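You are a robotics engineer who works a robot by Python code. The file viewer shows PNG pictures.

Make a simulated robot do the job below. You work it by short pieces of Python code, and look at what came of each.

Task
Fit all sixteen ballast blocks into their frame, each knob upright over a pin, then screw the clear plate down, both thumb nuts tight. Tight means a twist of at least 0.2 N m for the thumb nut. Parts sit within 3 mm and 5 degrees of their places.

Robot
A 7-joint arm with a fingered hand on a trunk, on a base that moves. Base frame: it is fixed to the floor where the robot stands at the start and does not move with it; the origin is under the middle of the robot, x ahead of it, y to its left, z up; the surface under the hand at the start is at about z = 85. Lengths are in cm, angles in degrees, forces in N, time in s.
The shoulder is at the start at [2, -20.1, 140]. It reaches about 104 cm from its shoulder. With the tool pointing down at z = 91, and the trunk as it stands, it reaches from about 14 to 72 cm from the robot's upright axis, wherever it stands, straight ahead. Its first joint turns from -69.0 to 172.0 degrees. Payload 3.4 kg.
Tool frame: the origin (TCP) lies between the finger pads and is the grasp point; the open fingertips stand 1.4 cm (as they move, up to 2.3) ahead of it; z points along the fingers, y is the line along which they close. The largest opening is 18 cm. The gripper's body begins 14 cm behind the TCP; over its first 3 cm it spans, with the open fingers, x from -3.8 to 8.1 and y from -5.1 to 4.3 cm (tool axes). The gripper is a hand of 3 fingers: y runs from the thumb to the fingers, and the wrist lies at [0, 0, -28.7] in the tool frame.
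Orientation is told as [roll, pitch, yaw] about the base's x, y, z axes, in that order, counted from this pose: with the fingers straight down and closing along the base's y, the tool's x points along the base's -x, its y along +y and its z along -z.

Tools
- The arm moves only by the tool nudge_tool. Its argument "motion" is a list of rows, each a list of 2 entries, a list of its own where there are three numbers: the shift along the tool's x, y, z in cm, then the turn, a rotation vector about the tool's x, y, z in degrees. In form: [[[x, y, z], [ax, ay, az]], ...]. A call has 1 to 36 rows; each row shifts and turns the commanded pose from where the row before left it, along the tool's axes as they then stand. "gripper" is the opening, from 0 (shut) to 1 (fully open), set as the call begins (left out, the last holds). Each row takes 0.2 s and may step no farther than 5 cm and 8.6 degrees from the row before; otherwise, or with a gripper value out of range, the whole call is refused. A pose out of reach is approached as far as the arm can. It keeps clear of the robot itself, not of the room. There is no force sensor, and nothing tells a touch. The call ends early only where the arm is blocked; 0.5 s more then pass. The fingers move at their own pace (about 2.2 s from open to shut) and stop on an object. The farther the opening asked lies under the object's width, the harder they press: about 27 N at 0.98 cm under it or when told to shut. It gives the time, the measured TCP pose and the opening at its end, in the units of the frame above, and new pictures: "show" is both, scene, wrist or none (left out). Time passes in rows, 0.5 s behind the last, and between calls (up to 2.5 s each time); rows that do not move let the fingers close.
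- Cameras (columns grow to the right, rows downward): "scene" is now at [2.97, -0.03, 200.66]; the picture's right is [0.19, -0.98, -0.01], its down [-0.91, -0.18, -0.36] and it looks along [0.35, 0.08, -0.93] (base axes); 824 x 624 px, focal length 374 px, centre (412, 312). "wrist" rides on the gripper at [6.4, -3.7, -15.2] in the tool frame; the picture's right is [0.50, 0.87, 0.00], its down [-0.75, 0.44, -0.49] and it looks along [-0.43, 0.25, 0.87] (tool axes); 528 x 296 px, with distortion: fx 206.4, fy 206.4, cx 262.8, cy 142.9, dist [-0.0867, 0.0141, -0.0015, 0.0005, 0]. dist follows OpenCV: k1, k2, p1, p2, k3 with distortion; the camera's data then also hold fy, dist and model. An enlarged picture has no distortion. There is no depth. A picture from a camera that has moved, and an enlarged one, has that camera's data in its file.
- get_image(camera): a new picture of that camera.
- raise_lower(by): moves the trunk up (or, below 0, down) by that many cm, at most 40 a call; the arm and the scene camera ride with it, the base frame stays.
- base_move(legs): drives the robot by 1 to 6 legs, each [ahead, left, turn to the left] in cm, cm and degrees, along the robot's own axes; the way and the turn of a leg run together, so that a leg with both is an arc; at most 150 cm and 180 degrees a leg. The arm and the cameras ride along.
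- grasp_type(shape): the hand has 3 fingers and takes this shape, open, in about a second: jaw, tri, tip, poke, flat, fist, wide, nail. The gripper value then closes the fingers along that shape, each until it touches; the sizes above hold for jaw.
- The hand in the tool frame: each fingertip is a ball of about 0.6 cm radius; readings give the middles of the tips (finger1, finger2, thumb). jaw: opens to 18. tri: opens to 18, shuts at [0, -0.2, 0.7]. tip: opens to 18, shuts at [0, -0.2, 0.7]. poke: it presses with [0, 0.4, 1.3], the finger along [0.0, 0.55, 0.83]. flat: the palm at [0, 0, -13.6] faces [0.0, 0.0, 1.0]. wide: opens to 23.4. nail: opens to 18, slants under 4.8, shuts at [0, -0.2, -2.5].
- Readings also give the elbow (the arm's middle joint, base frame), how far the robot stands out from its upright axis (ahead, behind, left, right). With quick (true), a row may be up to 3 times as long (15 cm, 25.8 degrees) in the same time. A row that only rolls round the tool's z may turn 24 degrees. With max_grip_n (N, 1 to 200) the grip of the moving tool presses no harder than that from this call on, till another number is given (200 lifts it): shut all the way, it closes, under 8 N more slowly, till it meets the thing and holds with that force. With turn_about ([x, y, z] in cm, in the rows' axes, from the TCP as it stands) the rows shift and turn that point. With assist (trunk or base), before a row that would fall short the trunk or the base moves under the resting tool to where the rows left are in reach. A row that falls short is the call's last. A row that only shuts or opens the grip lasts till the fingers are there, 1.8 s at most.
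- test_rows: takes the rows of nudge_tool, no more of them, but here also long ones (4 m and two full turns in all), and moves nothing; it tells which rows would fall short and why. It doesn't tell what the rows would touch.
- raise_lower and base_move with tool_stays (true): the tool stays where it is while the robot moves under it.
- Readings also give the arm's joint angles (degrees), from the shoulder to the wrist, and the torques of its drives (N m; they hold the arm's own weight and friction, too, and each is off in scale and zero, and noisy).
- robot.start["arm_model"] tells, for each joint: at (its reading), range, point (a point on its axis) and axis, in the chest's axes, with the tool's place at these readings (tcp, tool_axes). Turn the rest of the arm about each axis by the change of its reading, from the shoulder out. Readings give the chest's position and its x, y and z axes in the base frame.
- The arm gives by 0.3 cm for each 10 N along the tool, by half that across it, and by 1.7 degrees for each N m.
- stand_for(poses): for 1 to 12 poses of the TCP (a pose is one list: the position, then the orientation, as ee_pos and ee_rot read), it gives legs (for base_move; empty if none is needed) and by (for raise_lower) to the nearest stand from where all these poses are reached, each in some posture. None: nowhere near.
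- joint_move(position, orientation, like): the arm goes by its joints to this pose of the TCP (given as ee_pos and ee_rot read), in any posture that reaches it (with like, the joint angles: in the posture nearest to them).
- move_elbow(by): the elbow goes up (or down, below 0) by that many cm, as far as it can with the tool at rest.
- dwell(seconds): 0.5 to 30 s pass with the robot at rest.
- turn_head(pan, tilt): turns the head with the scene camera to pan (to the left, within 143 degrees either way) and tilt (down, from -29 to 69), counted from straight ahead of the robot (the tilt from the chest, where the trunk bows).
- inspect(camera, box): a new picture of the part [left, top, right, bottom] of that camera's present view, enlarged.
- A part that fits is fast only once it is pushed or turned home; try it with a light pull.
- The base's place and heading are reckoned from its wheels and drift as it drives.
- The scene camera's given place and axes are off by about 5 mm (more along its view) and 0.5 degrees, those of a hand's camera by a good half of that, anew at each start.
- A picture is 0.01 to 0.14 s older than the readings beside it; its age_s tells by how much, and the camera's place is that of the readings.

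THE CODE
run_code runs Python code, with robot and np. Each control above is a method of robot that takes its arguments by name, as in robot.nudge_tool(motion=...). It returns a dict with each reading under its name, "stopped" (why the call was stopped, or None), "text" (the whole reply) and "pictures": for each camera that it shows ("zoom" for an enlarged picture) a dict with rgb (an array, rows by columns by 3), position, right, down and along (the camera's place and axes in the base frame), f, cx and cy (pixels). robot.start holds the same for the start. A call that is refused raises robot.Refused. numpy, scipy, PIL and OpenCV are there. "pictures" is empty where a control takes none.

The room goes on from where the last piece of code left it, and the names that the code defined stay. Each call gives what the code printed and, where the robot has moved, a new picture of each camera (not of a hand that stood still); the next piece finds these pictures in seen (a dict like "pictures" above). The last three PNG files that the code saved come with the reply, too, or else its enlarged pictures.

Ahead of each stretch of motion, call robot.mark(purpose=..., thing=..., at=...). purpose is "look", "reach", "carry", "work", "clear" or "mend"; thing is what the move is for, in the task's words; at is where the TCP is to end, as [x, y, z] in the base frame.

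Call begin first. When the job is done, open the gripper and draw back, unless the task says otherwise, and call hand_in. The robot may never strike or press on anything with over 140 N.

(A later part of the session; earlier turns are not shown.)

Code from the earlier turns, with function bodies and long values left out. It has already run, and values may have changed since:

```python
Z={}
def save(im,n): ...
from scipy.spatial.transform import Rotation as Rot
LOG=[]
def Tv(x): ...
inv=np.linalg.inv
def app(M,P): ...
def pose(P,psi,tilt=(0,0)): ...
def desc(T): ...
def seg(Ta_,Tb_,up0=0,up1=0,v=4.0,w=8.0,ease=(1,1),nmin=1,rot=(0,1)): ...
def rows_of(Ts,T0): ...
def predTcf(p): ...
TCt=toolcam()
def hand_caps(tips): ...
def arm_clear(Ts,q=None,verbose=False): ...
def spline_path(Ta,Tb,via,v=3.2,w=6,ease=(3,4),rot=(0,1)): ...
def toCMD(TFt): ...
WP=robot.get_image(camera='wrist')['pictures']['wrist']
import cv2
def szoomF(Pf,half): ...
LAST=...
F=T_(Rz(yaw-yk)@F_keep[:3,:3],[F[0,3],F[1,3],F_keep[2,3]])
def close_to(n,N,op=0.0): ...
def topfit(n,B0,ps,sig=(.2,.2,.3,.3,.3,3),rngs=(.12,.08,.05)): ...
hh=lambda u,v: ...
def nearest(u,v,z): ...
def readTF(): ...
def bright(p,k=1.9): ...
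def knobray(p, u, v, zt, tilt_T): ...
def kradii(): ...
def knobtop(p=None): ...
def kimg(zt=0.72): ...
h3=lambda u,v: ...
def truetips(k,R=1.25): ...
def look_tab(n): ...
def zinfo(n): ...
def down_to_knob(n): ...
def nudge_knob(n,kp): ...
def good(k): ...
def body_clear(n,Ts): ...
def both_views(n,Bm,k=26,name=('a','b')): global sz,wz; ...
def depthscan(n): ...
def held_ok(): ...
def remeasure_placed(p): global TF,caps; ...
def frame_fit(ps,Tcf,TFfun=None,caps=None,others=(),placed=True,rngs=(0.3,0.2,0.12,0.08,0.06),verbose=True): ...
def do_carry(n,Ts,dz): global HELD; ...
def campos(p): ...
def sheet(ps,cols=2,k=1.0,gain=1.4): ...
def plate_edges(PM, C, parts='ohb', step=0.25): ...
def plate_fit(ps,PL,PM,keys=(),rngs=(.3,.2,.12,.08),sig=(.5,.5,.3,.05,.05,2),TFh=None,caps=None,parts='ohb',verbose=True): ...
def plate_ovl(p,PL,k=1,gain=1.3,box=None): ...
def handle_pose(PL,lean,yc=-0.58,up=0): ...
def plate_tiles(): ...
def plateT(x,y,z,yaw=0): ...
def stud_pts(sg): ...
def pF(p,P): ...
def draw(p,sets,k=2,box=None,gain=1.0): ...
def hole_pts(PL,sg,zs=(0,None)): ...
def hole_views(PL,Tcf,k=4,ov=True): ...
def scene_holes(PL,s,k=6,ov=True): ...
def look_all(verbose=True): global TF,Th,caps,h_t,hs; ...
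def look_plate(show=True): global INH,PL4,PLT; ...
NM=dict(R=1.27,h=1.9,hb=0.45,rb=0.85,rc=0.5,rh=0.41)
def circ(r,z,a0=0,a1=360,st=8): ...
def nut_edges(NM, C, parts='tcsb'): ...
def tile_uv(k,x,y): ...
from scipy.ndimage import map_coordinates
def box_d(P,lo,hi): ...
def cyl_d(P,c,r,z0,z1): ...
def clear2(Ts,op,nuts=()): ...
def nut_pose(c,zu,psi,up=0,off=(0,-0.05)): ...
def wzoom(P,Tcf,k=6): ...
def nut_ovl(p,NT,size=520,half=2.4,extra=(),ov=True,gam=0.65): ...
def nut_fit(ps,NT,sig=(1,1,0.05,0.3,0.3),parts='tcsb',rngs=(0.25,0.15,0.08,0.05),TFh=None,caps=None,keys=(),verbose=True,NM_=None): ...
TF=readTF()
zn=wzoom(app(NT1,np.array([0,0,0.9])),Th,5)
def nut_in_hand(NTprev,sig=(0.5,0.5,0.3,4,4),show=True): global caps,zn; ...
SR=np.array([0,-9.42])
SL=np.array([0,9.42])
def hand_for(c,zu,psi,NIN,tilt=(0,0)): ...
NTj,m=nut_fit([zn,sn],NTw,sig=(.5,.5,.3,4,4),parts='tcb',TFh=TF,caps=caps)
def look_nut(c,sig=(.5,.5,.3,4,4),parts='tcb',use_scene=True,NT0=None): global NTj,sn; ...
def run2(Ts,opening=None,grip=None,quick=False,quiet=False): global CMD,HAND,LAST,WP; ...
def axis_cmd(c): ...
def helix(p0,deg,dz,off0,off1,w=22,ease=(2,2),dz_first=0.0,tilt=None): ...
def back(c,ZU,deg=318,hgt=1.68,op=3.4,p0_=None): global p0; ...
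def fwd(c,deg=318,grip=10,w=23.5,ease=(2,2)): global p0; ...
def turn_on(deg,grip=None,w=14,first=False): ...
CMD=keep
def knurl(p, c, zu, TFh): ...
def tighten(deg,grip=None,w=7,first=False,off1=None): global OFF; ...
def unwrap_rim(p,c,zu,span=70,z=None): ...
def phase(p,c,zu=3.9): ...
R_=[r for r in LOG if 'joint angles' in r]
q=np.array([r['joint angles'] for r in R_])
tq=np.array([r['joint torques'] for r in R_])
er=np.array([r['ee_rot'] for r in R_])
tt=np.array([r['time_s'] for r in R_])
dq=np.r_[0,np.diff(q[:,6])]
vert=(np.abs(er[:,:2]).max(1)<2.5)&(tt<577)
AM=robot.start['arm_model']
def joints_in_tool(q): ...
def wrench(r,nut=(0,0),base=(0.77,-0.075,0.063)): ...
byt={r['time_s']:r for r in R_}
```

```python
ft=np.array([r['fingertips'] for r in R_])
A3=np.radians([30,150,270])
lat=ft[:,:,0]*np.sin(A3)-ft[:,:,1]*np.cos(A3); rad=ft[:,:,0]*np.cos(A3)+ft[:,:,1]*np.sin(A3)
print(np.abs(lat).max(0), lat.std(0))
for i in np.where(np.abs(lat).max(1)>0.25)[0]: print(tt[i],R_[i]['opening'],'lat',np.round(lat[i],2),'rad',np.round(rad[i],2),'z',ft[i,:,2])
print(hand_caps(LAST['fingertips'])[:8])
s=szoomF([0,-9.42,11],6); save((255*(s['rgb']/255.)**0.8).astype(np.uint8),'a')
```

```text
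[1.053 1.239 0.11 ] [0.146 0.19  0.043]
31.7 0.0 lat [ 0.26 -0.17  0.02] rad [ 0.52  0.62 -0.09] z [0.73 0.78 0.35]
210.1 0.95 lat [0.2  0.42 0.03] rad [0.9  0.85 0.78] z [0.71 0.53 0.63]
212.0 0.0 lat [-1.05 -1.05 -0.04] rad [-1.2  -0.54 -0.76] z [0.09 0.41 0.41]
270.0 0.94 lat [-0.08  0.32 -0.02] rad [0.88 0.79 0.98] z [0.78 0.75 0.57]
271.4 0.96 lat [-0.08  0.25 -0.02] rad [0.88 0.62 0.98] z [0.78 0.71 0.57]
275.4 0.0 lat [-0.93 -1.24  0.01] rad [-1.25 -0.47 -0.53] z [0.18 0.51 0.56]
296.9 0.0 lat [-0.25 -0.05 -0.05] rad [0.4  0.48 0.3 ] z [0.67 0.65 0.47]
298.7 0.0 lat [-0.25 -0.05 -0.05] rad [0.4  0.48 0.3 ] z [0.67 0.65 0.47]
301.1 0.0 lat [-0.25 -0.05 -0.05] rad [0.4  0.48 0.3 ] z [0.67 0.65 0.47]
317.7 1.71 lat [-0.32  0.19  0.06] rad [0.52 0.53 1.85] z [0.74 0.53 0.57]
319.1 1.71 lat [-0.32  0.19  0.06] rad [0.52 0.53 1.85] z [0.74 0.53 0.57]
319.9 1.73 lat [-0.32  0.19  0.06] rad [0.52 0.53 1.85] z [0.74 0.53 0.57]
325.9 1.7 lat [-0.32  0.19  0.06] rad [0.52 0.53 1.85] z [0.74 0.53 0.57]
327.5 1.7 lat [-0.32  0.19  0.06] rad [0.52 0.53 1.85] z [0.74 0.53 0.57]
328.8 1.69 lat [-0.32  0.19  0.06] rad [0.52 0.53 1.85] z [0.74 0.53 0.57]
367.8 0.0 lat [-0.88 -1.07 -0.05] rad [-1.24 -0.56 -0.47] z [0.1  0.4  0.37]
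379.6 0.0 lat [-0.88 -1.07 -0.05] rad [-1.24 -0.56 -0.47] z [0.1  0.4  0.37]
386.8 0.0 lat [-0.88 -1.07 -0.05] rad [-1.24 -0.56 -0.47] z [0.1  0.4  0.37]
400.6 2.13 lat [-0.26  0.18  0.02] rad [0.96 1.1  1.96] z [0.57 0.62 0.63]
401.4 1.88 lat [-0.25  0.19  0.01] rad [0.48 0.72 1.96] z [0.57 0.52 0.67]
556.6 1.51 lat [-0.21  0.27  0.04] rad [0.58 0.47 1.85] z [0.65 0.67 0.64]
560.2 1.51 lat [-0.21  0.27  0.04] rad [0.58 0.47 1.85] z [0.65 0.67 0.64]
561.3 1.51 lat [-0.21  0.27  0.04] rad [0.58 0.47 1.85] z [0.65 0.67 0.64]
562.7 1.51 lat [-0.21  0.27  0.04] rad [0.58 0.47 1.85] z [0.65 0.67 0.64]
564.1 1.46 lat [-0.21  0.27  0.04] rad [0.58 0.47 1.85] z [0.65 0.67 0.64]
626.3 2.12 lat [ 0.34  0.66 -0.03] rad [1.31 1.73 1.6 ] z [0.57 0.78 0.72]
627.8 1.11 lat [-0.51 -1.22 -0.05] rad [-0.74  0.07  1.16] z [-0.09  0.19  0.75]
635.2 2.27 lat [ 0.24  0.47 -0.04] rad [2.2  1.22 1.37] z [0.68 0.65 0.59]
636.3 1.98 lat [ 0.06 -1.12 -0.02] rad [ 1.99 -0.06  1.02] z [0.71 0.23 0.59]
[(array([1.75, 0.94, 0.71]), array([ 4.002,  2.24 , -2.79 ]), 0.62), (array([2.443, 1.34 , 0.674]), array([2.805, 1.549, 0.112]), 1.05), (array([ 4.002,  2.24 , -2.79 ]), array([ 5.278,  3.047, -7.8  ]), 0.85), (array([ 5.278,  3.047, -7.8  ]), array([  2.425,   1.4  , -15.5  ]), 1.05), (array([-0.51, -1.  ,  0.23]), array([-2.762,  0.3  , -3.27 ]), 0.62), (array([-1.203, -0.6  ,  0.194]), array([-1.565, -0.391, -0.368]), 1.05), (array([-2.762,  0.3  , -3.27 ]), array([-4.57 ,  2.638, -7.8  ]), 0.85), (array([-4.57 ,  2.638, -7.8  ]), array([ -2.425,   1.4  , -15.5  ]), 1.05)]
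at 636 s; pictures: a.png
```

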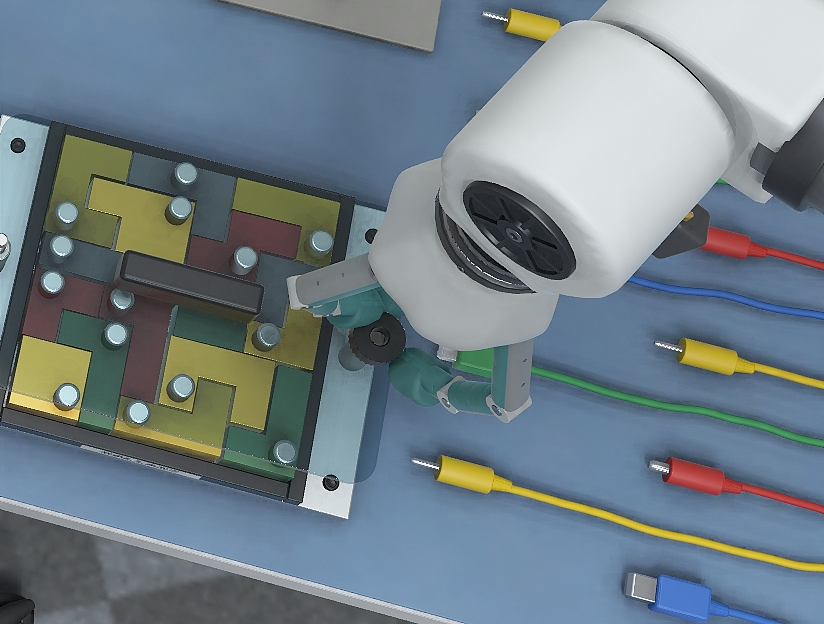

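```python
robot.mark(purpose='mend',thing='right thumb nut',at=[43.2,-15.03,91.42])
keep=CMD.copy()
T1=CMD.copy(); T1[2,3]+=0.15
T2=CMD.copy(); T2[2,3]+=0.25; T2[:2,3]+=np.array([-0.05,-0.1])
CMD=T2
p0=np.array([43.22,-15.17])
H=helix(p0,-70,0.0,(0,0.0),(0,0.05),w=20,ease=(1,2))
CMD=keep
Ts=[T1,T2,T2.copy()]+H
for T in Ts: print(np.round(desc(T),2))
run2(Ts,opening=3.8)
look_nut(SR,NT0=Tv(np.r_[SR,3.9,0,0,0]),sig=(.3,.3,.03,.3,.3))
Z['tR7']=zn; print(phase(zn,SR))
```

```text
[ 43.34 -14.7   91.28  80.23  -0.22  -0.01]
[ 43.29 -14.8   91.38  80.23  -0.22  -0.01]
[ 43.29 -14.8   91.38  80.23  -0.22  -0.01]
[ 43.28 -14.93  91.38  90.23  -0.22  -0.01]
[ 43.27 -15.04  91.38 110.23  -0.22  -0.01]
[ 43.26 -15.14  91.38 130.23  -0.22  -0.01]
[ 43.25 -15.13  91.38 143.57  -0.22  -0.01]
[ 43.24 -15.13  91.38 150.23  -0.22  -0.01]
t 638.5 open 3.82 cmd [ 43.24 -15.13  91.38 150.23  -0.22  -0.01] hand-cmd [ 0.15 -0.13 -0.11  0.03 -0.14  0.13]
   q [63.5, 71.5, -92.6, 123.3, -113.3, 72.4, -0.5] tq [11.8, 5.22, 7.26, 2.47, 0.84, 0.01, 0.03] tips [[2.14, 1.31, 0.75], [-2.16, 1.34, 0.71], [0.04, -2.58, 0.63]] lat [-0.06  0.08 -0.04]
   frame fit: {2.0: 1, 1.0: 269, 0.7: 0, 0.5: 450} med 0.25
TF [  0.016  -9.476   5.568 150.148  -0.407   0.287] seen-read [ 0.02  -0.029  0.113  0.09  -0.008  0.149] scene [-0.012 -0.002  0.009 -0.001 -0.008 -0.01 ]
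nut fit n [95] inl 0.86 pos [ 0.051 -9.396  3.954] axis [ 0.4 -1. ] {}
   nut mid in tool [ 0.005 -0.079  0.614] axis in tool [0.8 1.2]
nut fit n [85, 80] inl 0.76 pos [ 0.024 -9.39   3.902] axis [ 0.4 -1.2] {}
   joint: mid in tool [-0.018 -0.07   0.665]
(np.float64(1.84), np.float64(1.6))
at 638 s; pictures: scene, wrist, a.png
```

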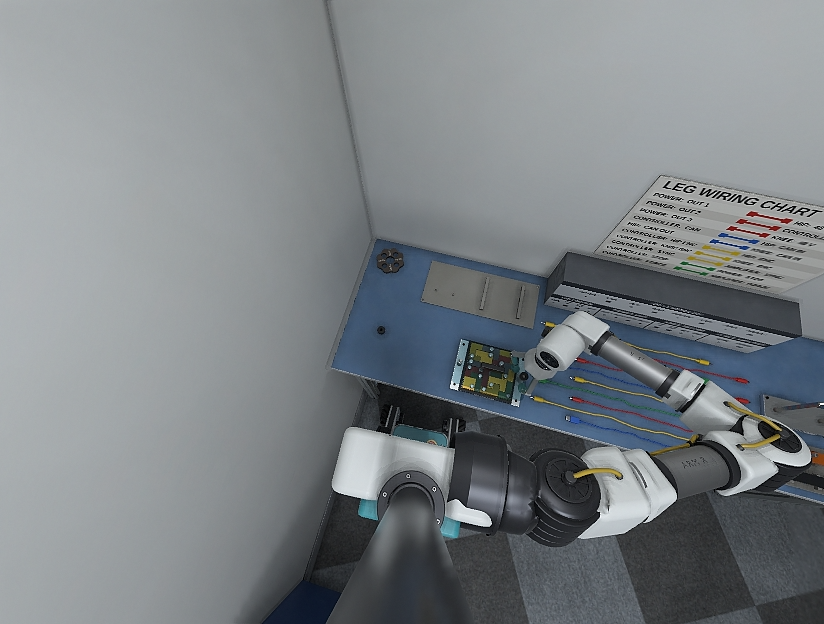

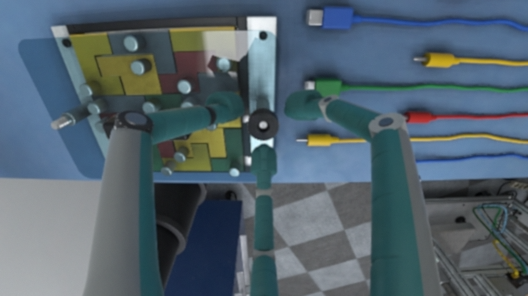

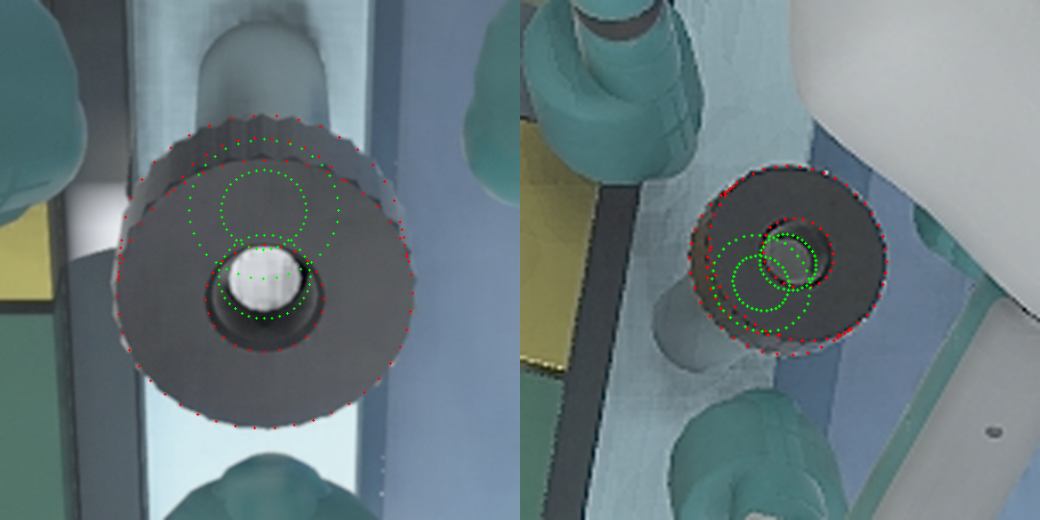

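```python
def rims(keys,c):
    rows=[]
    for k in keys:
        a,rr,V=unwrap_rim(Z[k],c,3.9)
        im=np.clip((V.T[::-1]-20)*2.2,0,255).astype(np.uint8); im=cv2.cvtColor(cv2.resize(im,None,fx=2,fy=2),cv2.COLOR_GRAY2RGB)
        for t in np.arange(-40,40)*360/29:
            if a[0]<=t<=a[-1]: x=int((t-a[0])*8); cv2.line(im,(x,0),(x,100),(255,0,0),1); cv2.putText(im,str(int(t)),(x,24),0,0.4,(255,255,0),1)
        rows.append(im)
    return np.vstack(rows)
save(rims(['tR3','tR4','tR5','tR6','tR7'],SR),'a')
```

```text
at 638 s; pictures: a.png
```

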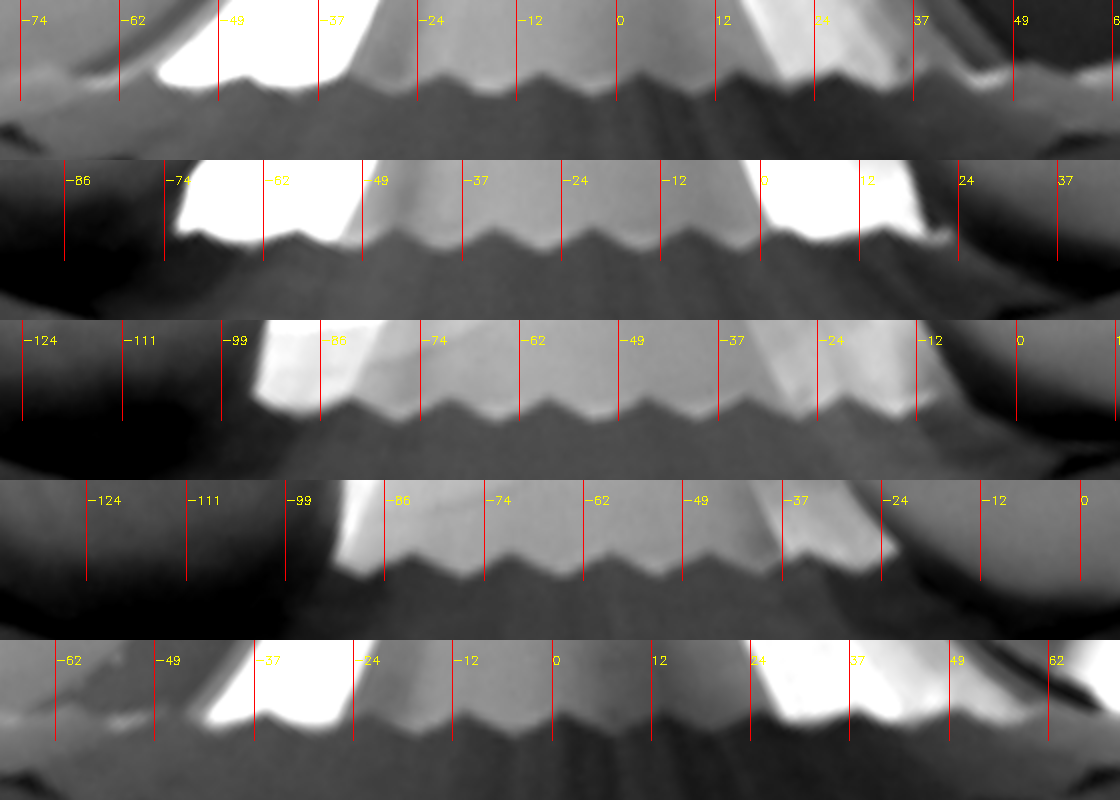

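```python
def phase(p,c,zu=3.9):
    a,rr,V=unwrap_rim(p,c,zu,span=30)
    m=abs(a-a.mean())<24; j=(rr>1.2)&(rr<1.31); pr=V[m][:,j].mean(1); pr=pr-np.polyval(np.polyfit(a[m],pr,2),a[m])
    sg=np.sign(V[m][:,(rr>1.1)&(rr<1.18)].mean()-V[m][:,(rr>1.33)].mean())
    cz=np.sum(sg*pr*np.hanning(m.sum())*np.exp(1j*30*np.radians(a[m])))
    return round(float(np.degrees(np.angle(cz))/30%12),2),round(float(abs(cz)/m.sum()),1)
print([phase(Z['tR%d'%k],SR) for k in range(8)])
robot.mark(purpose='work',thing='right thumb nut',at=[float(x) for x in CMD[:3,3]])
OFF=(0.0,-0.05); p0=(CMD[:3,3]+CMD[:3,:3]@np.array([OFF[0],OFF[1],0]))[:2]
Ts=[CMD.copy() for _ in range(4)]+helix(p0,20,0,OFF,(0.1,0.0),w=7,ease=(1,1)); OFF=(0.1,0.0)
run2(Ts,opening=1.5,grip=22)
def status(c,key):
    look_nut(c,NT0=Tv(np.r_[c,3.9,0,0,0]),sig=(.3,.3,.03,.3,.3))
    Z[key]=zn; nt=app(inv(TF)@NTj,np.array([0,0,1.0]))
    f=np.array(LAST['fingertips']); 
    print('   PHASE',phase(zn,c),'wrench',wrench(LAST,nt[:2]),'rad',np.round(f[:,0]*np.cos(A3)+f[:,1]*np.sin(A3),2))
status(SR,'tR8')
```

```text
[(6.3, 2.4), (2.65, 1.9), (3.18, 2.2), (2.91, 2.2), (3.01, 2.3), (1.62, 2.1), (1.05, 2.3), (1.74, 1.6)]
t 641.3 open 2.54 cmd [ 43.21 -15.01  91.38 130.23  -0.22  -0.01] hand-cmd [ 0.28 -0.11 -0.05  0.25  0.04  0.28]
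   q [61.5, 71.5, -90.5, 123.2, -113.5, 72.9, 19.0] tq [11.29, 5.38, 7.75, 4.32, 1.42, -0.4, 0.27] tips [[1.6, 0.49, 0.47], [-1.11, 1.18, 0.53], [0.06, -1.57, 0.48]] lat [ 0.38  0.47 -0.06]
   frame fit: {2.0: 0, 1.0: 154, 0.7: 0, 0.5: 435} med 0.16
TF [ -0.055  -9.363   5.469 130.291  -0.265   0.311] seen-read [-0.143 -0.062 -0.043  0.013 -0.036  0.015] scene [-0.007  0.     0.007 -0.001 -0.008 -0.003]
nut fit n [76] inl 0.83 pos [-0.005 -9.414  3.936] axis [ 0.1 -0. ] {}
   nut mid in tool [ 0.073 -0.009  0.533] axis in tool [0.1 0.4]
nut fit n [69, 46] inl 0.77 pos [-0.001 -9.395  3.948] axis [ 0.1 -0.8] {}
   joint: mid in tool [ 0.071 -0.017  0.521]
   PHASE (0.84, 2.1) wrench [-2.268 -0.387  0.207] rad [1.63 1.55 1.57]
at 641 s; pictures: scene, wrist, a.png
```

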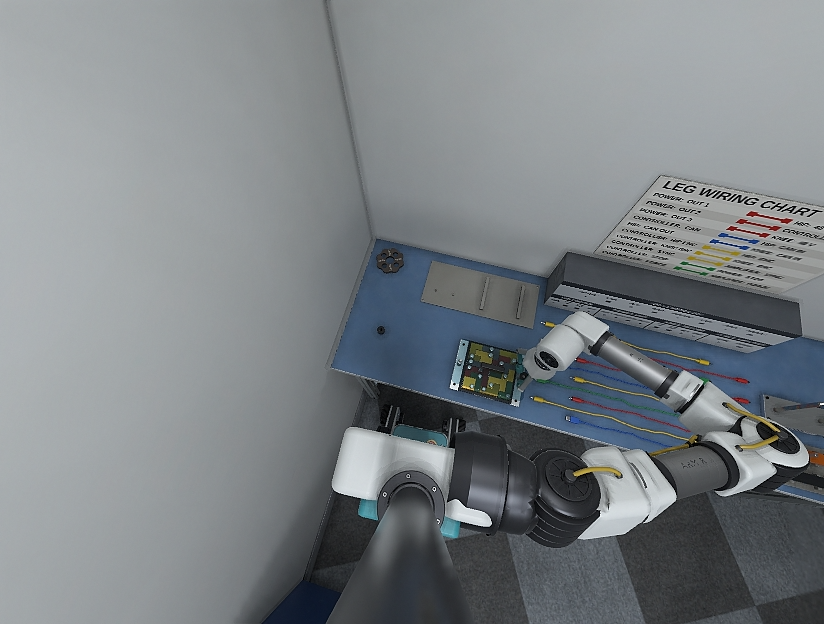

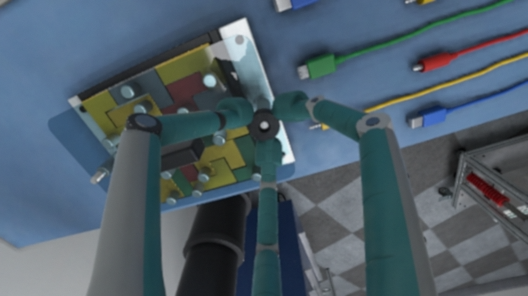

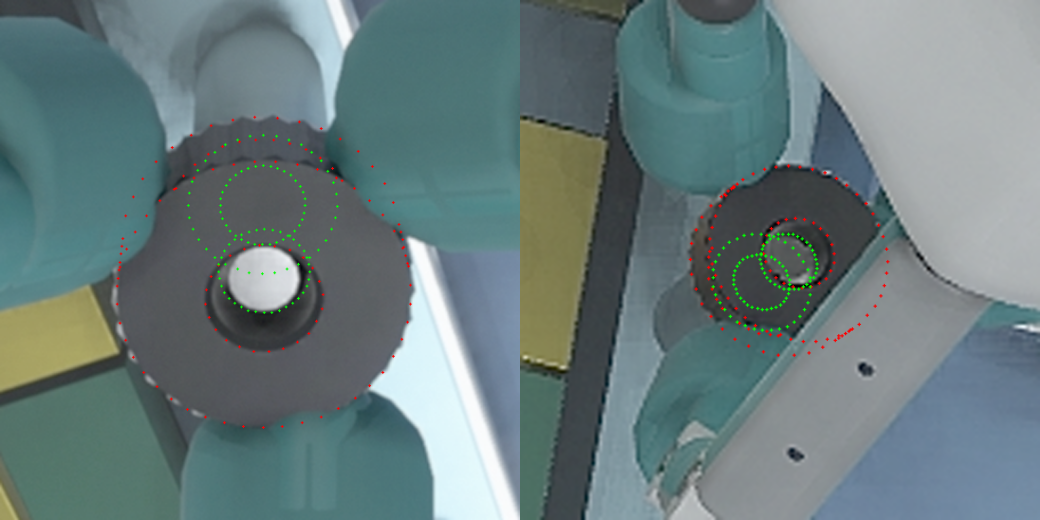

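```python
tighten(15,w=8,off1=(0.4,0.0))
status(SR,'tR9')
```

```text
t 642.6 open 1.96 cmd [ 43.1  -14.72  91.38 115.23  -0.22  -0.01] hand-cmd [ 1.22 -0.43 -0.18 -0.05  0.02 -0.45]
   q [62.4, 70.9, -90.9, 123.2, -114.0, 73.1, 34.9] tq [4.17, 3.83, 1.33, 11.04, 6.21, 1.84, 0.1] tips [[0.9, -0.25, 0.33], [-0.56, -1.08, 0.02], [-0.03, -0.94, 0.25]] lat [ 0.67 -1.22  0.03]
   frame fit: {2.0: 0, 1.0: 261, 0.7: 0, 0.5: 519} med 0.29
TF [  0.695  -9.416   5.426 114.93   -0.323  -0.254] seen-read [-0.229 -0.081  0.051 -0.042 -0.079  0.166] scene [ 0.01   0.021  0.007 -0.    -0.009  0.008]
nut fit n [45] inl 0.82 pos [-0.042 -9.425  3.889] axis [-0.2  0.1] {}
   nut mid in tool [-0.31   0.676  0.534] axis in tool [0.2 0.1]
nut fit n [38, 10] inl 0.83 pos [-0.012 -9.411  3.92 ] axis [-0.3  0.1] {}
   joint: mid in tool [-0.311  0.644  0.502]
   PHASE (1.49, 0.3) wrench [-12.457  16.627   0.007] rad [ 0.65 -0.06  0.94]
at 643 s; pictures: scene, wrist, a.png
```

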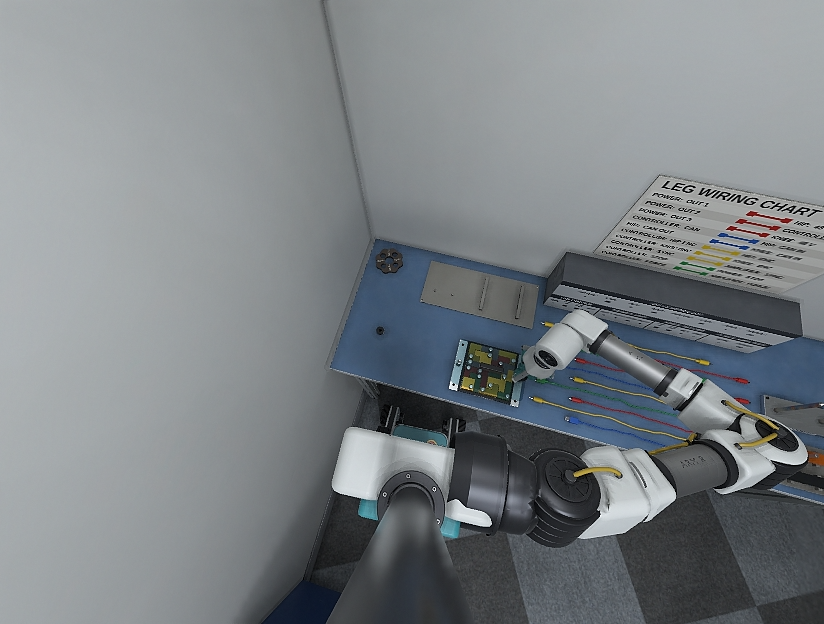

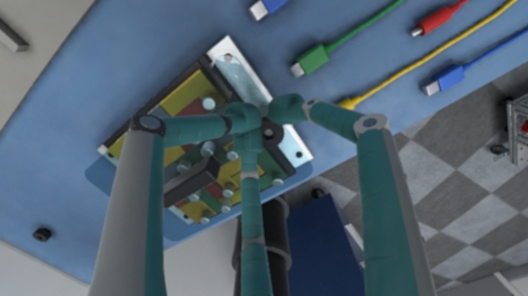

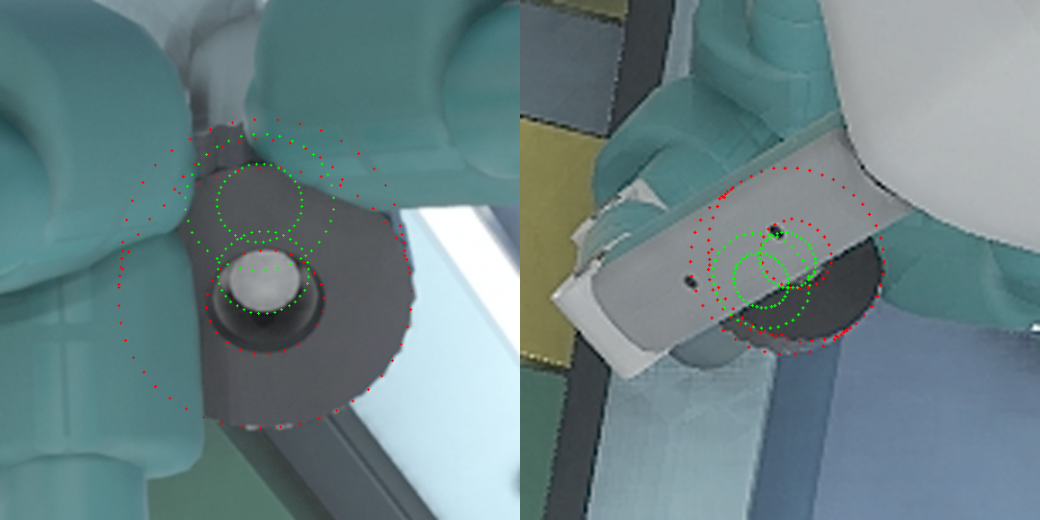

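```python
tgt_up=np.array([43.25,-15.12,93.3])
robot.mark(purpose='clear',thing='right thumb nut',at=[float(x) for x in tgt_up])
d0=desc(CMD)
Ts=[pose(np.array([43.45,-14.95,91.9]),d0[3],tuple(d0[4:6])),pose(np.array([43.45,-15.05,92.6]),d0[3],tuple(d0[4:6])),pose(np.array([43.3,-15.1,93.1]),d0[3],tuple(d0[4:6])),pose(tgt_up,d0[3],tuple(d0[4:6]))]
run2(Ts,opening=3.7,grip=12)
status(SR,'tR10')
```

```text
t 643.8 open 3.57 cmd [ 43.25 -15.12  93.3  115.23  -0.22  -0.01] hand-cmd [ 0.15 -0.07 -0.02  0.08  0.11  0.18]
   q [63.5, 72.7, -89.8, 124.9, -111.5, 74.7, 34.0] tq [11.61, 6.04, 7.46, 2.81, 0.82, 0.07, 0.01] tips [[2.17, 1.3, 0.81], [-2.18, 1.21, 0.77], [0.0, -2.46, 0.75]] lat [-0.04 -0.04 -0.  ]
   frame fit: {2.0: 0, 1.0: 291, 0.7: 0, 0.5: 470} med 0.22
TF [ -0.06   -9.385   7.458 115.001  -0.23    0.29 ] seen-read [-0.066 -0.012  0.    -0.101 -0.076  0.083] scene [-0.009 -0.002  0.007 -0.001 -0.008  0.013]
nut fit n [90] inl 0.87 pos [ 0.025 -9.43   4.097] axis [ 1.5 -1.1] {}
   nut mid in tool [ 0.102 -0.088  2.361] axis in tool [ 1.7 -0.5]
nut fit n [81, 16] inl 0.9 pos [-0.031 -9.379  3.956] axis [ 1.8 -1.7] {}
   joint: mid in tool [ 0.044 -0.061  2.503]
   PHASE (7.93, 2.4) wrench [ 0.064  0.552 -0.053] rad [2.53 2.49 2.46]
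at 644 s; pictures: scene, wrist, a.png
```

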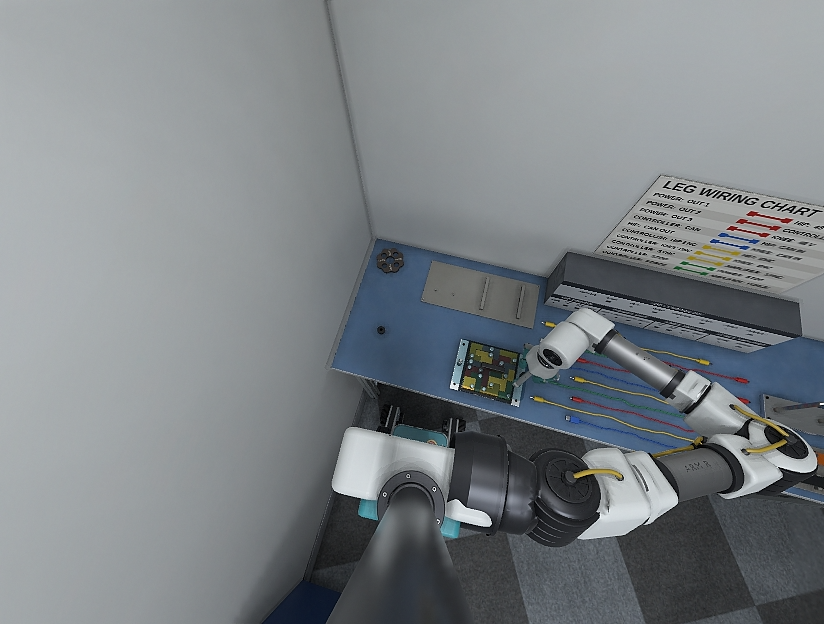

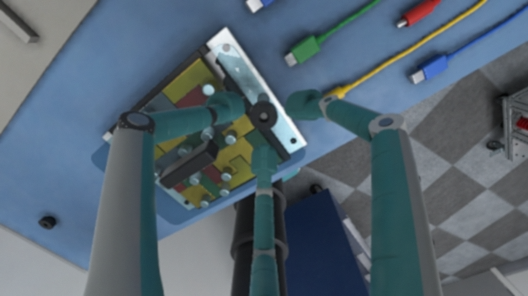

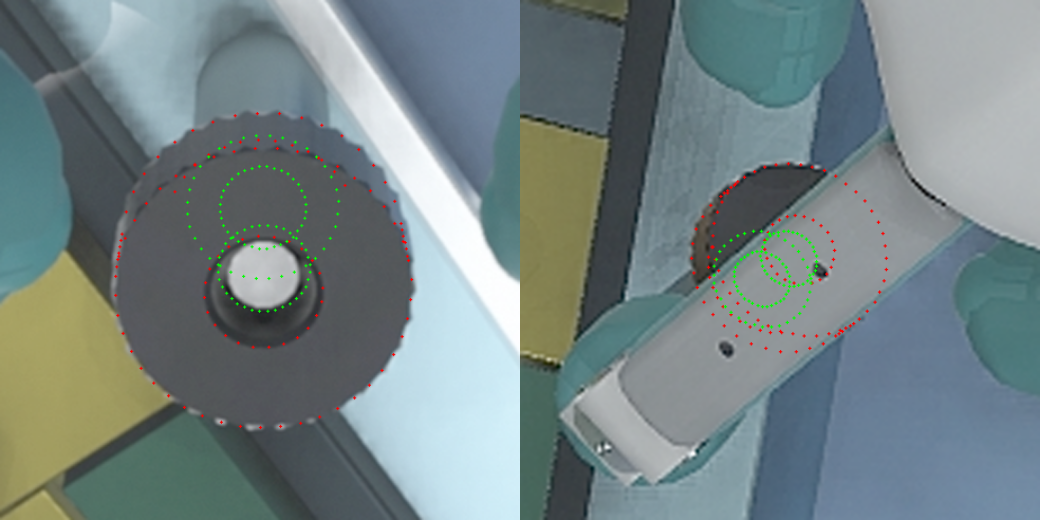

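```python
def full_rim(p,c,z,TFh=None,tips=None,a0=-200,a1=160):
    NT=Tv(np.r_[c,3.9,0,0,0])
    kw={} if TFh is None else dict(TFh=TFh,caps=hand_caps(tips))
    T,_=nut_fit([p],NT,sig=(.3,.3,.002,.02,.02),parts='tc',verbose=False,**kw)
    a=np.arange(a0,a1,1/3); rr=np.arange(1.08,1.42,0.005); g=p['rgb'].astype(float).mean(2)
    A,Rr=np.meshgrid(np.radians(a),rr,indexing='ij')
    uv=pF(p,app(T,np.c_[(Rr*np.cos(A)).ravel(),(Rr*np.sin(A)).ravel(),np.full(A.size,z)]))
    V=map_coordinates(g,[uv[:,1],uv[:,0]],order=1).reshape(A.shape)
    im=np.clip(255*(V.T[::-1]/160.)**0.7,0,255).astype(np.uint8); im=cv2.cvtColor(cv2.resize(im,None,fx=2,fy=2,interpolation=cv2.INTER_CUBIC),cv2.COLOR_GRAY2RGB)
    for t in np.arange(-40,40)*12:
        if a[0]<=t<=a[-1]: x=int((t-a[0])*6); cv2.line(im,(x,0),(x,30),(255,0,0),1); cv2.line(im,(x,105),(x,135),(255,0,0),1); cv2.putText(im,str(int(t)),(x,14),0,0.4,(255,255,0),1)
    return im
byt={r['time_s']:r for r in LOG if 'time_s' in r}
rows=[]
for k,t in (('tR7',638.5),('tR8',641.3),('tR9',642.6),('tR10',643.8)):
    p=Z[k]; rows.append(full_rim(p,SR,NM['h']-0.03,inv(p['Tcf'])@TCt,byt[t]['fingertips'],-250,-40))
save(np.vstack(rows),'a')
rows=[]
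for k,t in (('tR7',638.5),('tR8',641.3),('tR9',642.6),('tR10',643.8)):
    p=Z[k]; rows.append(full_rim(p,SR,NM['hb'],inv(p['Tcf'])@TCt,byt[t]['fingertips'],-130,60))
save(np.vstack(rows),'b')
```

```text
at 644 s; pictures: a.png, b.png
```

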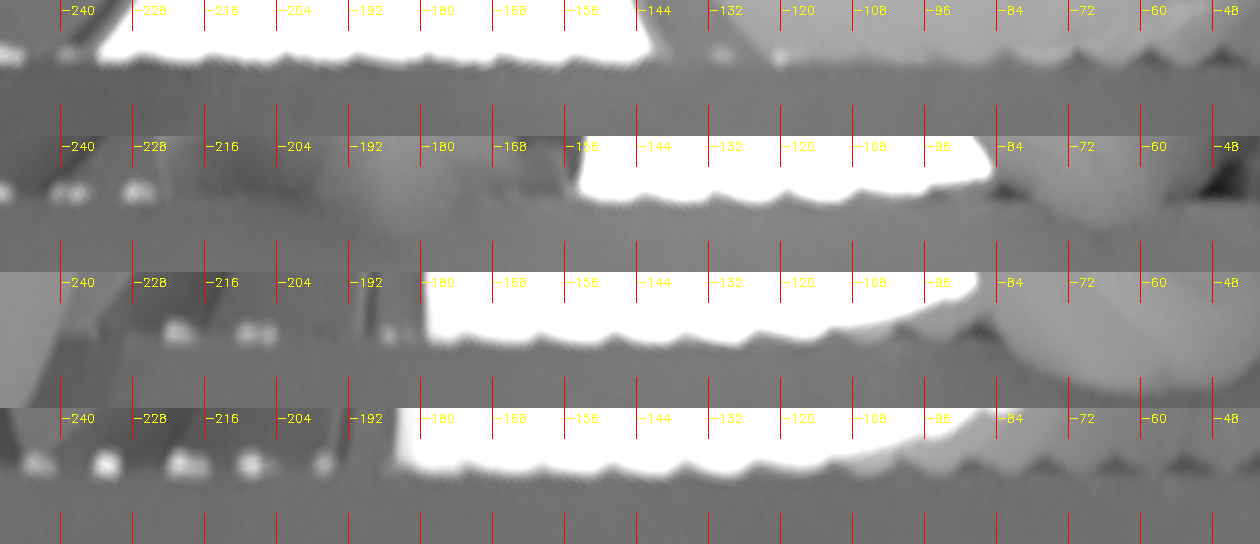

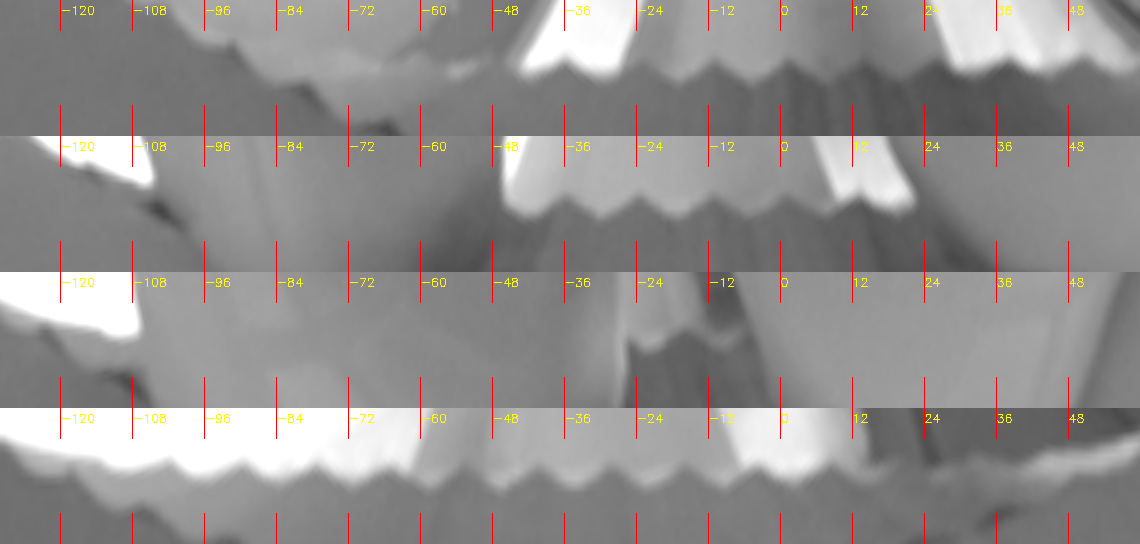

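```python
HELD=False
NL=np.array([4.17,35.92])
tgF=nut_pose(NL,-0.81,225,1.4)
tg=F@tgF
a=desc(CMD)[:3]; b=desc(tg)[:3]
via=[a+np.array([0.3,1.5,1.6]),a+np.array([1.5,10,2.8]),a+np.array([2.8,25,2.0]),b+np.array([-0.3,-4.5,3.2])]
Ts=spline_path(CMD,tg,via,v=4.2,w=8.2,ease=(3,4),rot=(0.02,0.95))
for T in Ts: print(np.round(desc(inv(F)@T),2))
print(clear2(Ts,3.7,[(0,-9.42,3.9),(NL[0],NL[1],-0.81)])); print(arm_clear(Ts))
rows=rows_of(Ts,CMD); print(robot.test_rows(motion=rows)['text'])
s=szoomF([4.2,33,0],4); save(s['rgb'],'b')
```

```text
[  0.03  -8.51   8.48 115.86  -0.22   0.02]
[  0.36  -6.71   9.61 121.21  -0.21   0.02]
[  0.84  -3.55  10.19 129.25  -0.19   0.02]
[  1.27  -0.32  10.28 137.28  -0.18   0.02]
[  1.65   2.91  10.25 145.32  -0.16   0.02]
[  1.98   6.15  10.18 153.35  -0.14   0.01]
[  2.26   9.39  10.03 161.38  -0.13   0.01]
[  2.52  12.63   9.79 169.42  -0.11   0.01]
[  2.76  15.87   9.46 177.45  -0.1    0.01]
[  3.    19.08   9.01 185.49  -0.08   0.01]
[  3.23  22.28   8.44 193.52  -0.06   0.01]
[  3.46  25.45   7.7  201.56  -0.05   0.  ]
[  3.69  28.55   6.73 209.59  -0.03   0.  ]
[  3.9   31.52   5.42 217.63  -0.01   0.  ]
[  4.05  33.58   4.11 223.65  -0.     0.  ]
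[  4.15  35.09   2.94 225.     0.     0.  ]
[  4.21  35.88   2.29 225.     0.     0.  ]
{'plate': (2.82, 0), 'handle': (2.29, 4), 'frame': (5.67, 0), 'table': (1.32, 16), 'studL': (3.46, 6), 'studR': (2.52, 0), 'nut0': (1.68, 0), 'nut1': (0.79, 16)}
(np.float64(8.7), np.float64(20.0), array([  68.,   -0.,  -98.,   79., -110.,   78.,  -49.]))
every row is in reach
fingertips at the last pose, as now bent (base frame): [[50.1, 30.7, 87.4], [47.0, 27.6, 87.3], [45.9, 31.8, 87.3]]
at 644 s; pictures: scene, wrist, b.png
```

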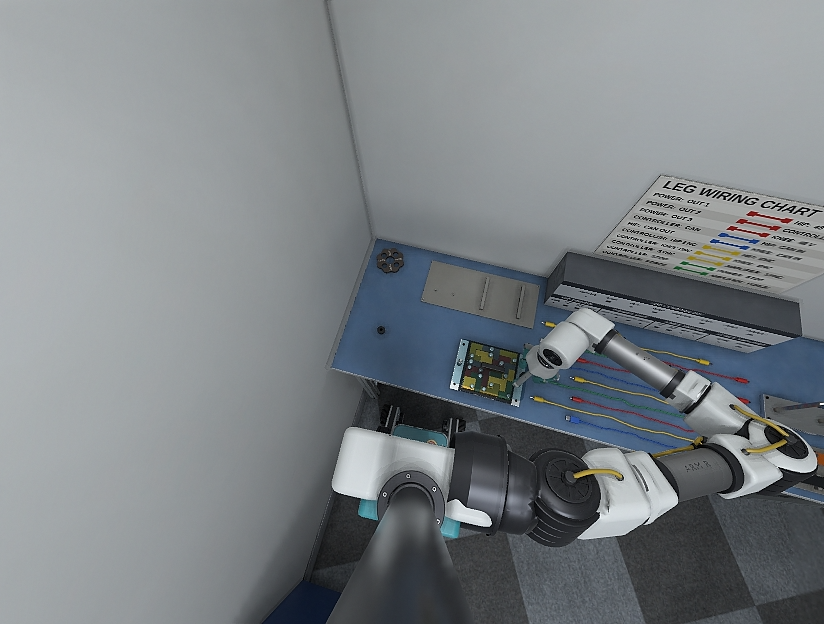

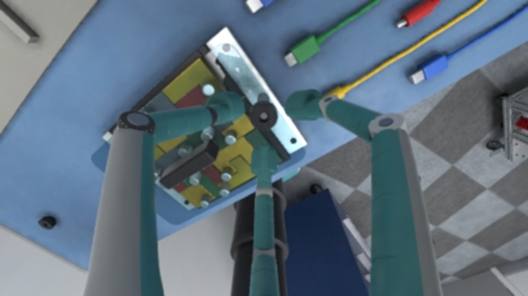

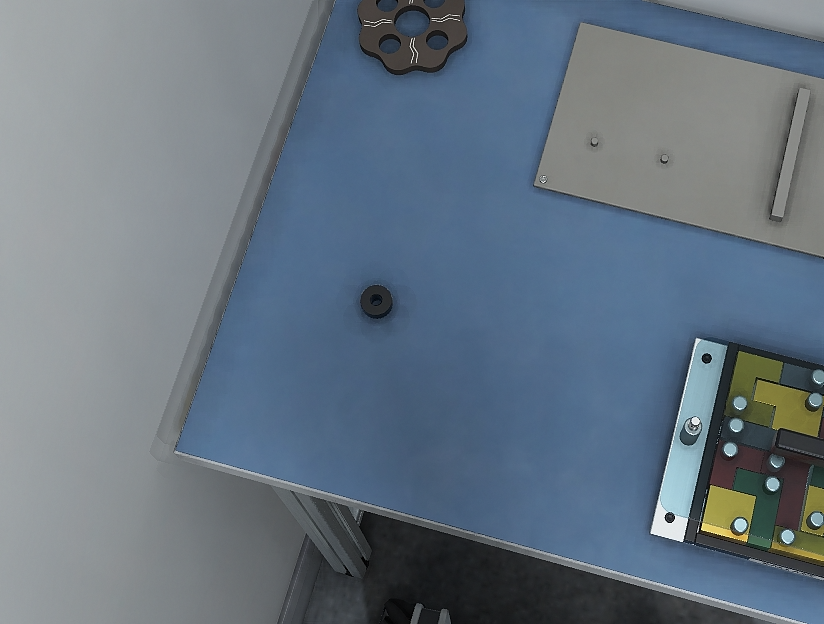

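```python
via=[a+np.array([0.3,1.5,1.6]),a+np.array([1.5,10,2.8]),a+np.array([2.8,26,2.0]),b+np.array([-0.4,-6.0,4.4]),b+np.array([-0.1,-1.2,1.8])]
Ts=spline_path(CMD,tg,via,v=4.0,w=8.2,ease=(3,5),rot=(0.02,0.97))
print(len(Ts),clear2(Ts,3.7,[(0,-9.42,3.9),(NL[0],NL[1],-0.81)]))
robot.mark(purpose='reach',thing='left thumb nut',at=[float(x) for x in (F@nut_pose(NL,-0.81,225))[:3,3]])
run2(Ts)
TF=readTF(); print(desc(TF))
caps=hand_caps(LAST['fingertips'])
NT=Tv(np.r_[NL,-0.81,0,0,0])
zn=wzoom(app(NT,np.array([0,0,0.9])),predTcf(WP),5)
NT1,m=nut_fit([zn],NT,sig=(1,1,0.005,0.03,0.03))
print('in tool',app(inv(TF)@NT1,np.array([0,0,1.0])))
NT2,m=nut_fit([zn],NT1,sig=(1,1,0.3,0.03,0.03))
print('in tool',app(inv(TF)@NT2,np.array([0,0,1.0])))
save(nut_ovl(zn,NT1),'a')
```

```text
18 {'plate': (2.76, 0), 'handle': (2.3, 4), 'frame': (5.61, 0), 'table': (1.32, 17), 'studL': (3.5, 7), 'studR': (2.48, 0), 'nut0': (1.66, 0), 'nut1': (0.79, 17)}
t 647.9 open 3.57 cmd [ 47.44  30.09  88.11 225.2   -0.    -0.03] hand-cmd [0.3  0.09 0.05 0.02 0.04 0.18]
   q [68.5, -0.8, -97.8, 78.1, -110.0, 78.8, -48.9] tq [19.26, -3.84, 8.41, 2.46, 0.71, -0.15, 0.1] tips [[2.19, 1.31, 0.71], [-2.18, 1.21, 0.77], [0.0, -2.46, 0.75]] lat [-0.04 -0.04 -0.  ]
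[  4.502  35.967   2.339 225.011   0.047   0.137]
nut fit n [97] inl 0.96 pos [ 4.164 36.135 -0.81 ] axis [-0. -0.] {}
in tool [-0.118 -0.353  2.15 ]
nut fit n [97] inl 0.96 pos [ 4.164 36.137 -0.804] axis [-0. -0.] {}
in tool [-0.116 -0.354  2.144]
at 648 s; pictures: scene, wrist, a.png
```

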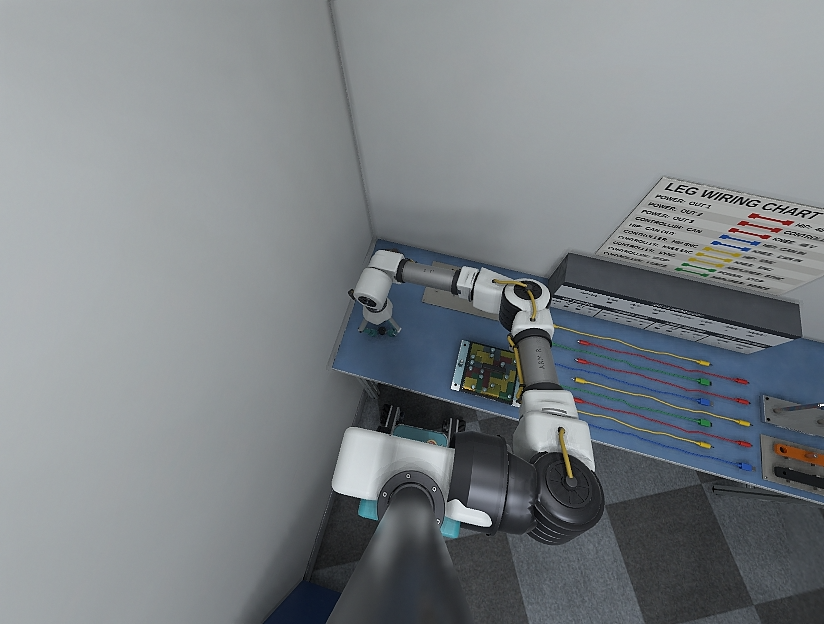

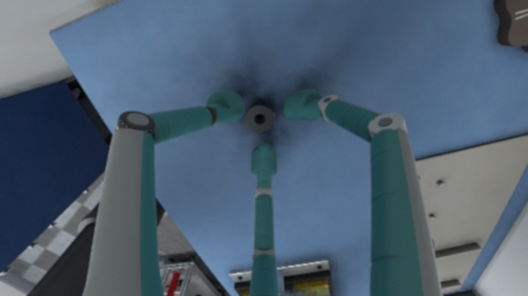

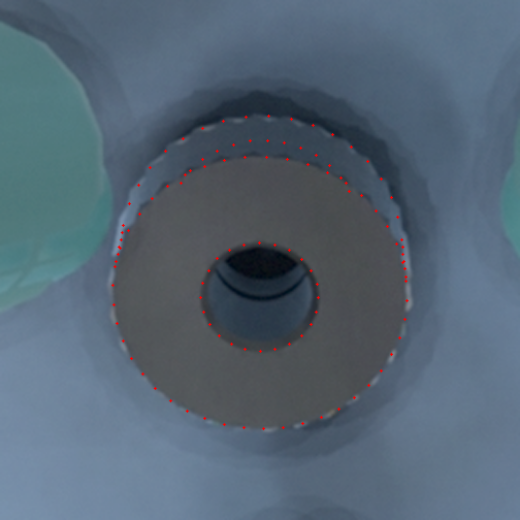

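```python
tg=toCMD(nut_pose(NT1[:2,3],-0.81,225,off=(0,-0.02),up=-0.05))
print(desc(tg)-desc(CMD))
run2(seg(CMD,tg,v=0.55,w=1,ease=(2,2)))
TF=readTF(); zn=wzoom(app(NT1,np.array([0,0,0.9])),predTcf(WP),5)
NTw,m=nut_fit([zn],NT1,sig=(1,1,0.1,0.03,0.03))
print(desc(TF),'in tool',app(inv(TF)@NTw,np.array([0,0,1.0])))
```

```text
[-0.32   0.152 -1.5   -0.012 -0.047 -0.137]
t 649.3 open 3.57 cmd [ 47.12  30.24  86.61 225.18  -0.05  -0.17] hand-cmd [ 0.16 -0.04  0.08  0.02  0.12  0.27]
   q [67.2, -1.2, -98.7, 77.0, -111.0, 77.6, -48.9] tq [19.37, -3.14, 8.5, 2.99, 0.66, -0.21, -0.02] tips [[2.19, 1.31, 0.71], [-2.18, 1.21, 0.77], [0.0, -2.46, 0.75]] lat [-0.04 -0.04 -0.  ]
nut fit n [98] inl 0.89 pos [ 4.054 36.042 -0.689] axis [-0. -0.] {}
[  4.044  35.998   0.874 225.      0.08    0.085] in tool [ 0.038 -0.023  0.562]
at 649 s; pictures: scene, wrist, 4027_zoom.png
```

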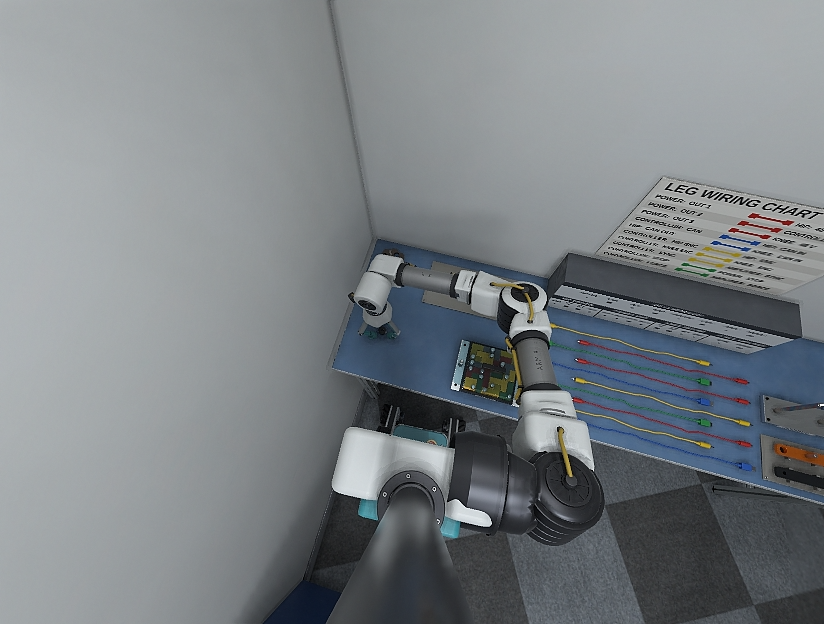

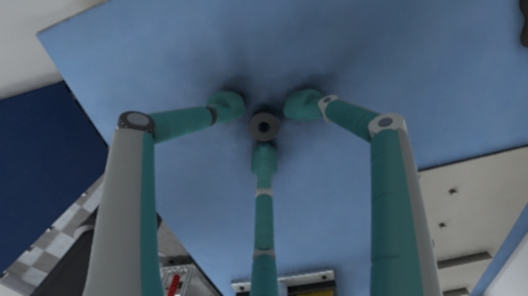

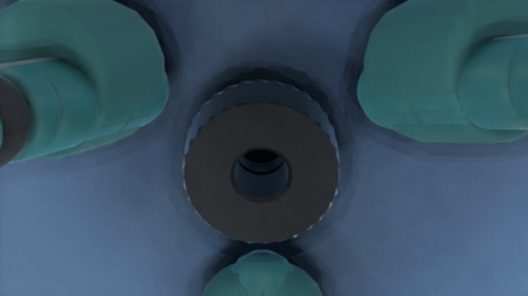

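```python
run2([CMD.copy()],opening=0,grip=2)
run2([CMD.copy()],opening=0,grip=10)
TF=readTF()
NTw=nut_in_hand(NTw)
NIN=inv(TF)@NTw; HELD=True
save(nut_ovl(zn,NTw,ov=False),'a')
for psi in (325,335):
    tg=F@hand_for(SL,5.5,psi,NIN)
    a=desc(CMD)[:3]; b=desc(tg)[:3]
    via=[a+np.array([0,-0.2,2.2]),a+np.array([-0.7,-4.0,6.0]),a*0.4+b*0.6+np.array([0,0,4.4]),b+np.array([0.3,2.0,1.0])]
    Ts=spline_path(CMD,tg,via,v=3.0,w=8.2,ease=(3,5),rot=(0.03,0.97))
    print(psi,len(Ts),arm_clear(Ts),clear2(Ts,2.4))
```

```text
t 650.5 open 2.08 cmd [ 47.12  30.24  86.61 225.18  -0.05  -0.17] hand-cmd [ 0.18 -0.06  0.07  0.01  0.1   0.27]
   q [67.2, -1.2, -98.7, 77.0, -111.0, 77.6, -49.0] tq [19.53, -2.98, 8.27, 3.24, 0.82, -0.1, 0.08] tips [[1.59, 0.92, 0.62], [-1.53, 1.09, 0.75], [-0.07, -1.59, 0.62]] lat [-0.    0.18  0.07]
t 651.3 open 2.09 cmd [ 47.12  30.24  86.61 225.18  -0.05  -0.17] hand-cmd [ 0.17 -0.06  0.06  0.01  0.11  0.27]
   q [67.2, -1.2, -98.7, 77.0, -111.0, 77.6, -49.0] tq [20.15, -3.71, 8.32, 2.85, 0.76, -0.08, 0.09] tips [[1.45, 0.77, 0.71], [-1.46, 0.87, 0.69], [-0.07, -1.59, 0.62]] lat [0.06 0.02 0.07]
nut fit n [85] inl 0.99 pos [ 4.139 35.983 -0.594] axis [ 0.3 -0.8] {}
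   nut mid in tool [0.062 0.073 0.449] axis in tool [-0.4  0.7]
325 16 (np.float64(8.5), np.float64(19.6), array([  83.,   39., -112.,  120., -109.,   70., -145.])) {'plate': (1.34, 15), 'handle': (2.32, 15), 'frame': (4.2, 15), 'table': (0.93, 0), 'studL': (1.23, 15), 'studR': (14.73, 15)}
335 35 (np.float64(8.5), np.float64(20.6), array([  37.,   40.,  -60.,  122., -127.,  102.,  186.])) {'plate': (1.35, 34), 'handle': (1.99, 34), 'frame': (4.2, 34), 'table': (0.9, 0), 'studL': (1.21, 34), 'studR': (14.28, 34)}
at 651 s; pictures: scene, wrist, a.png
```

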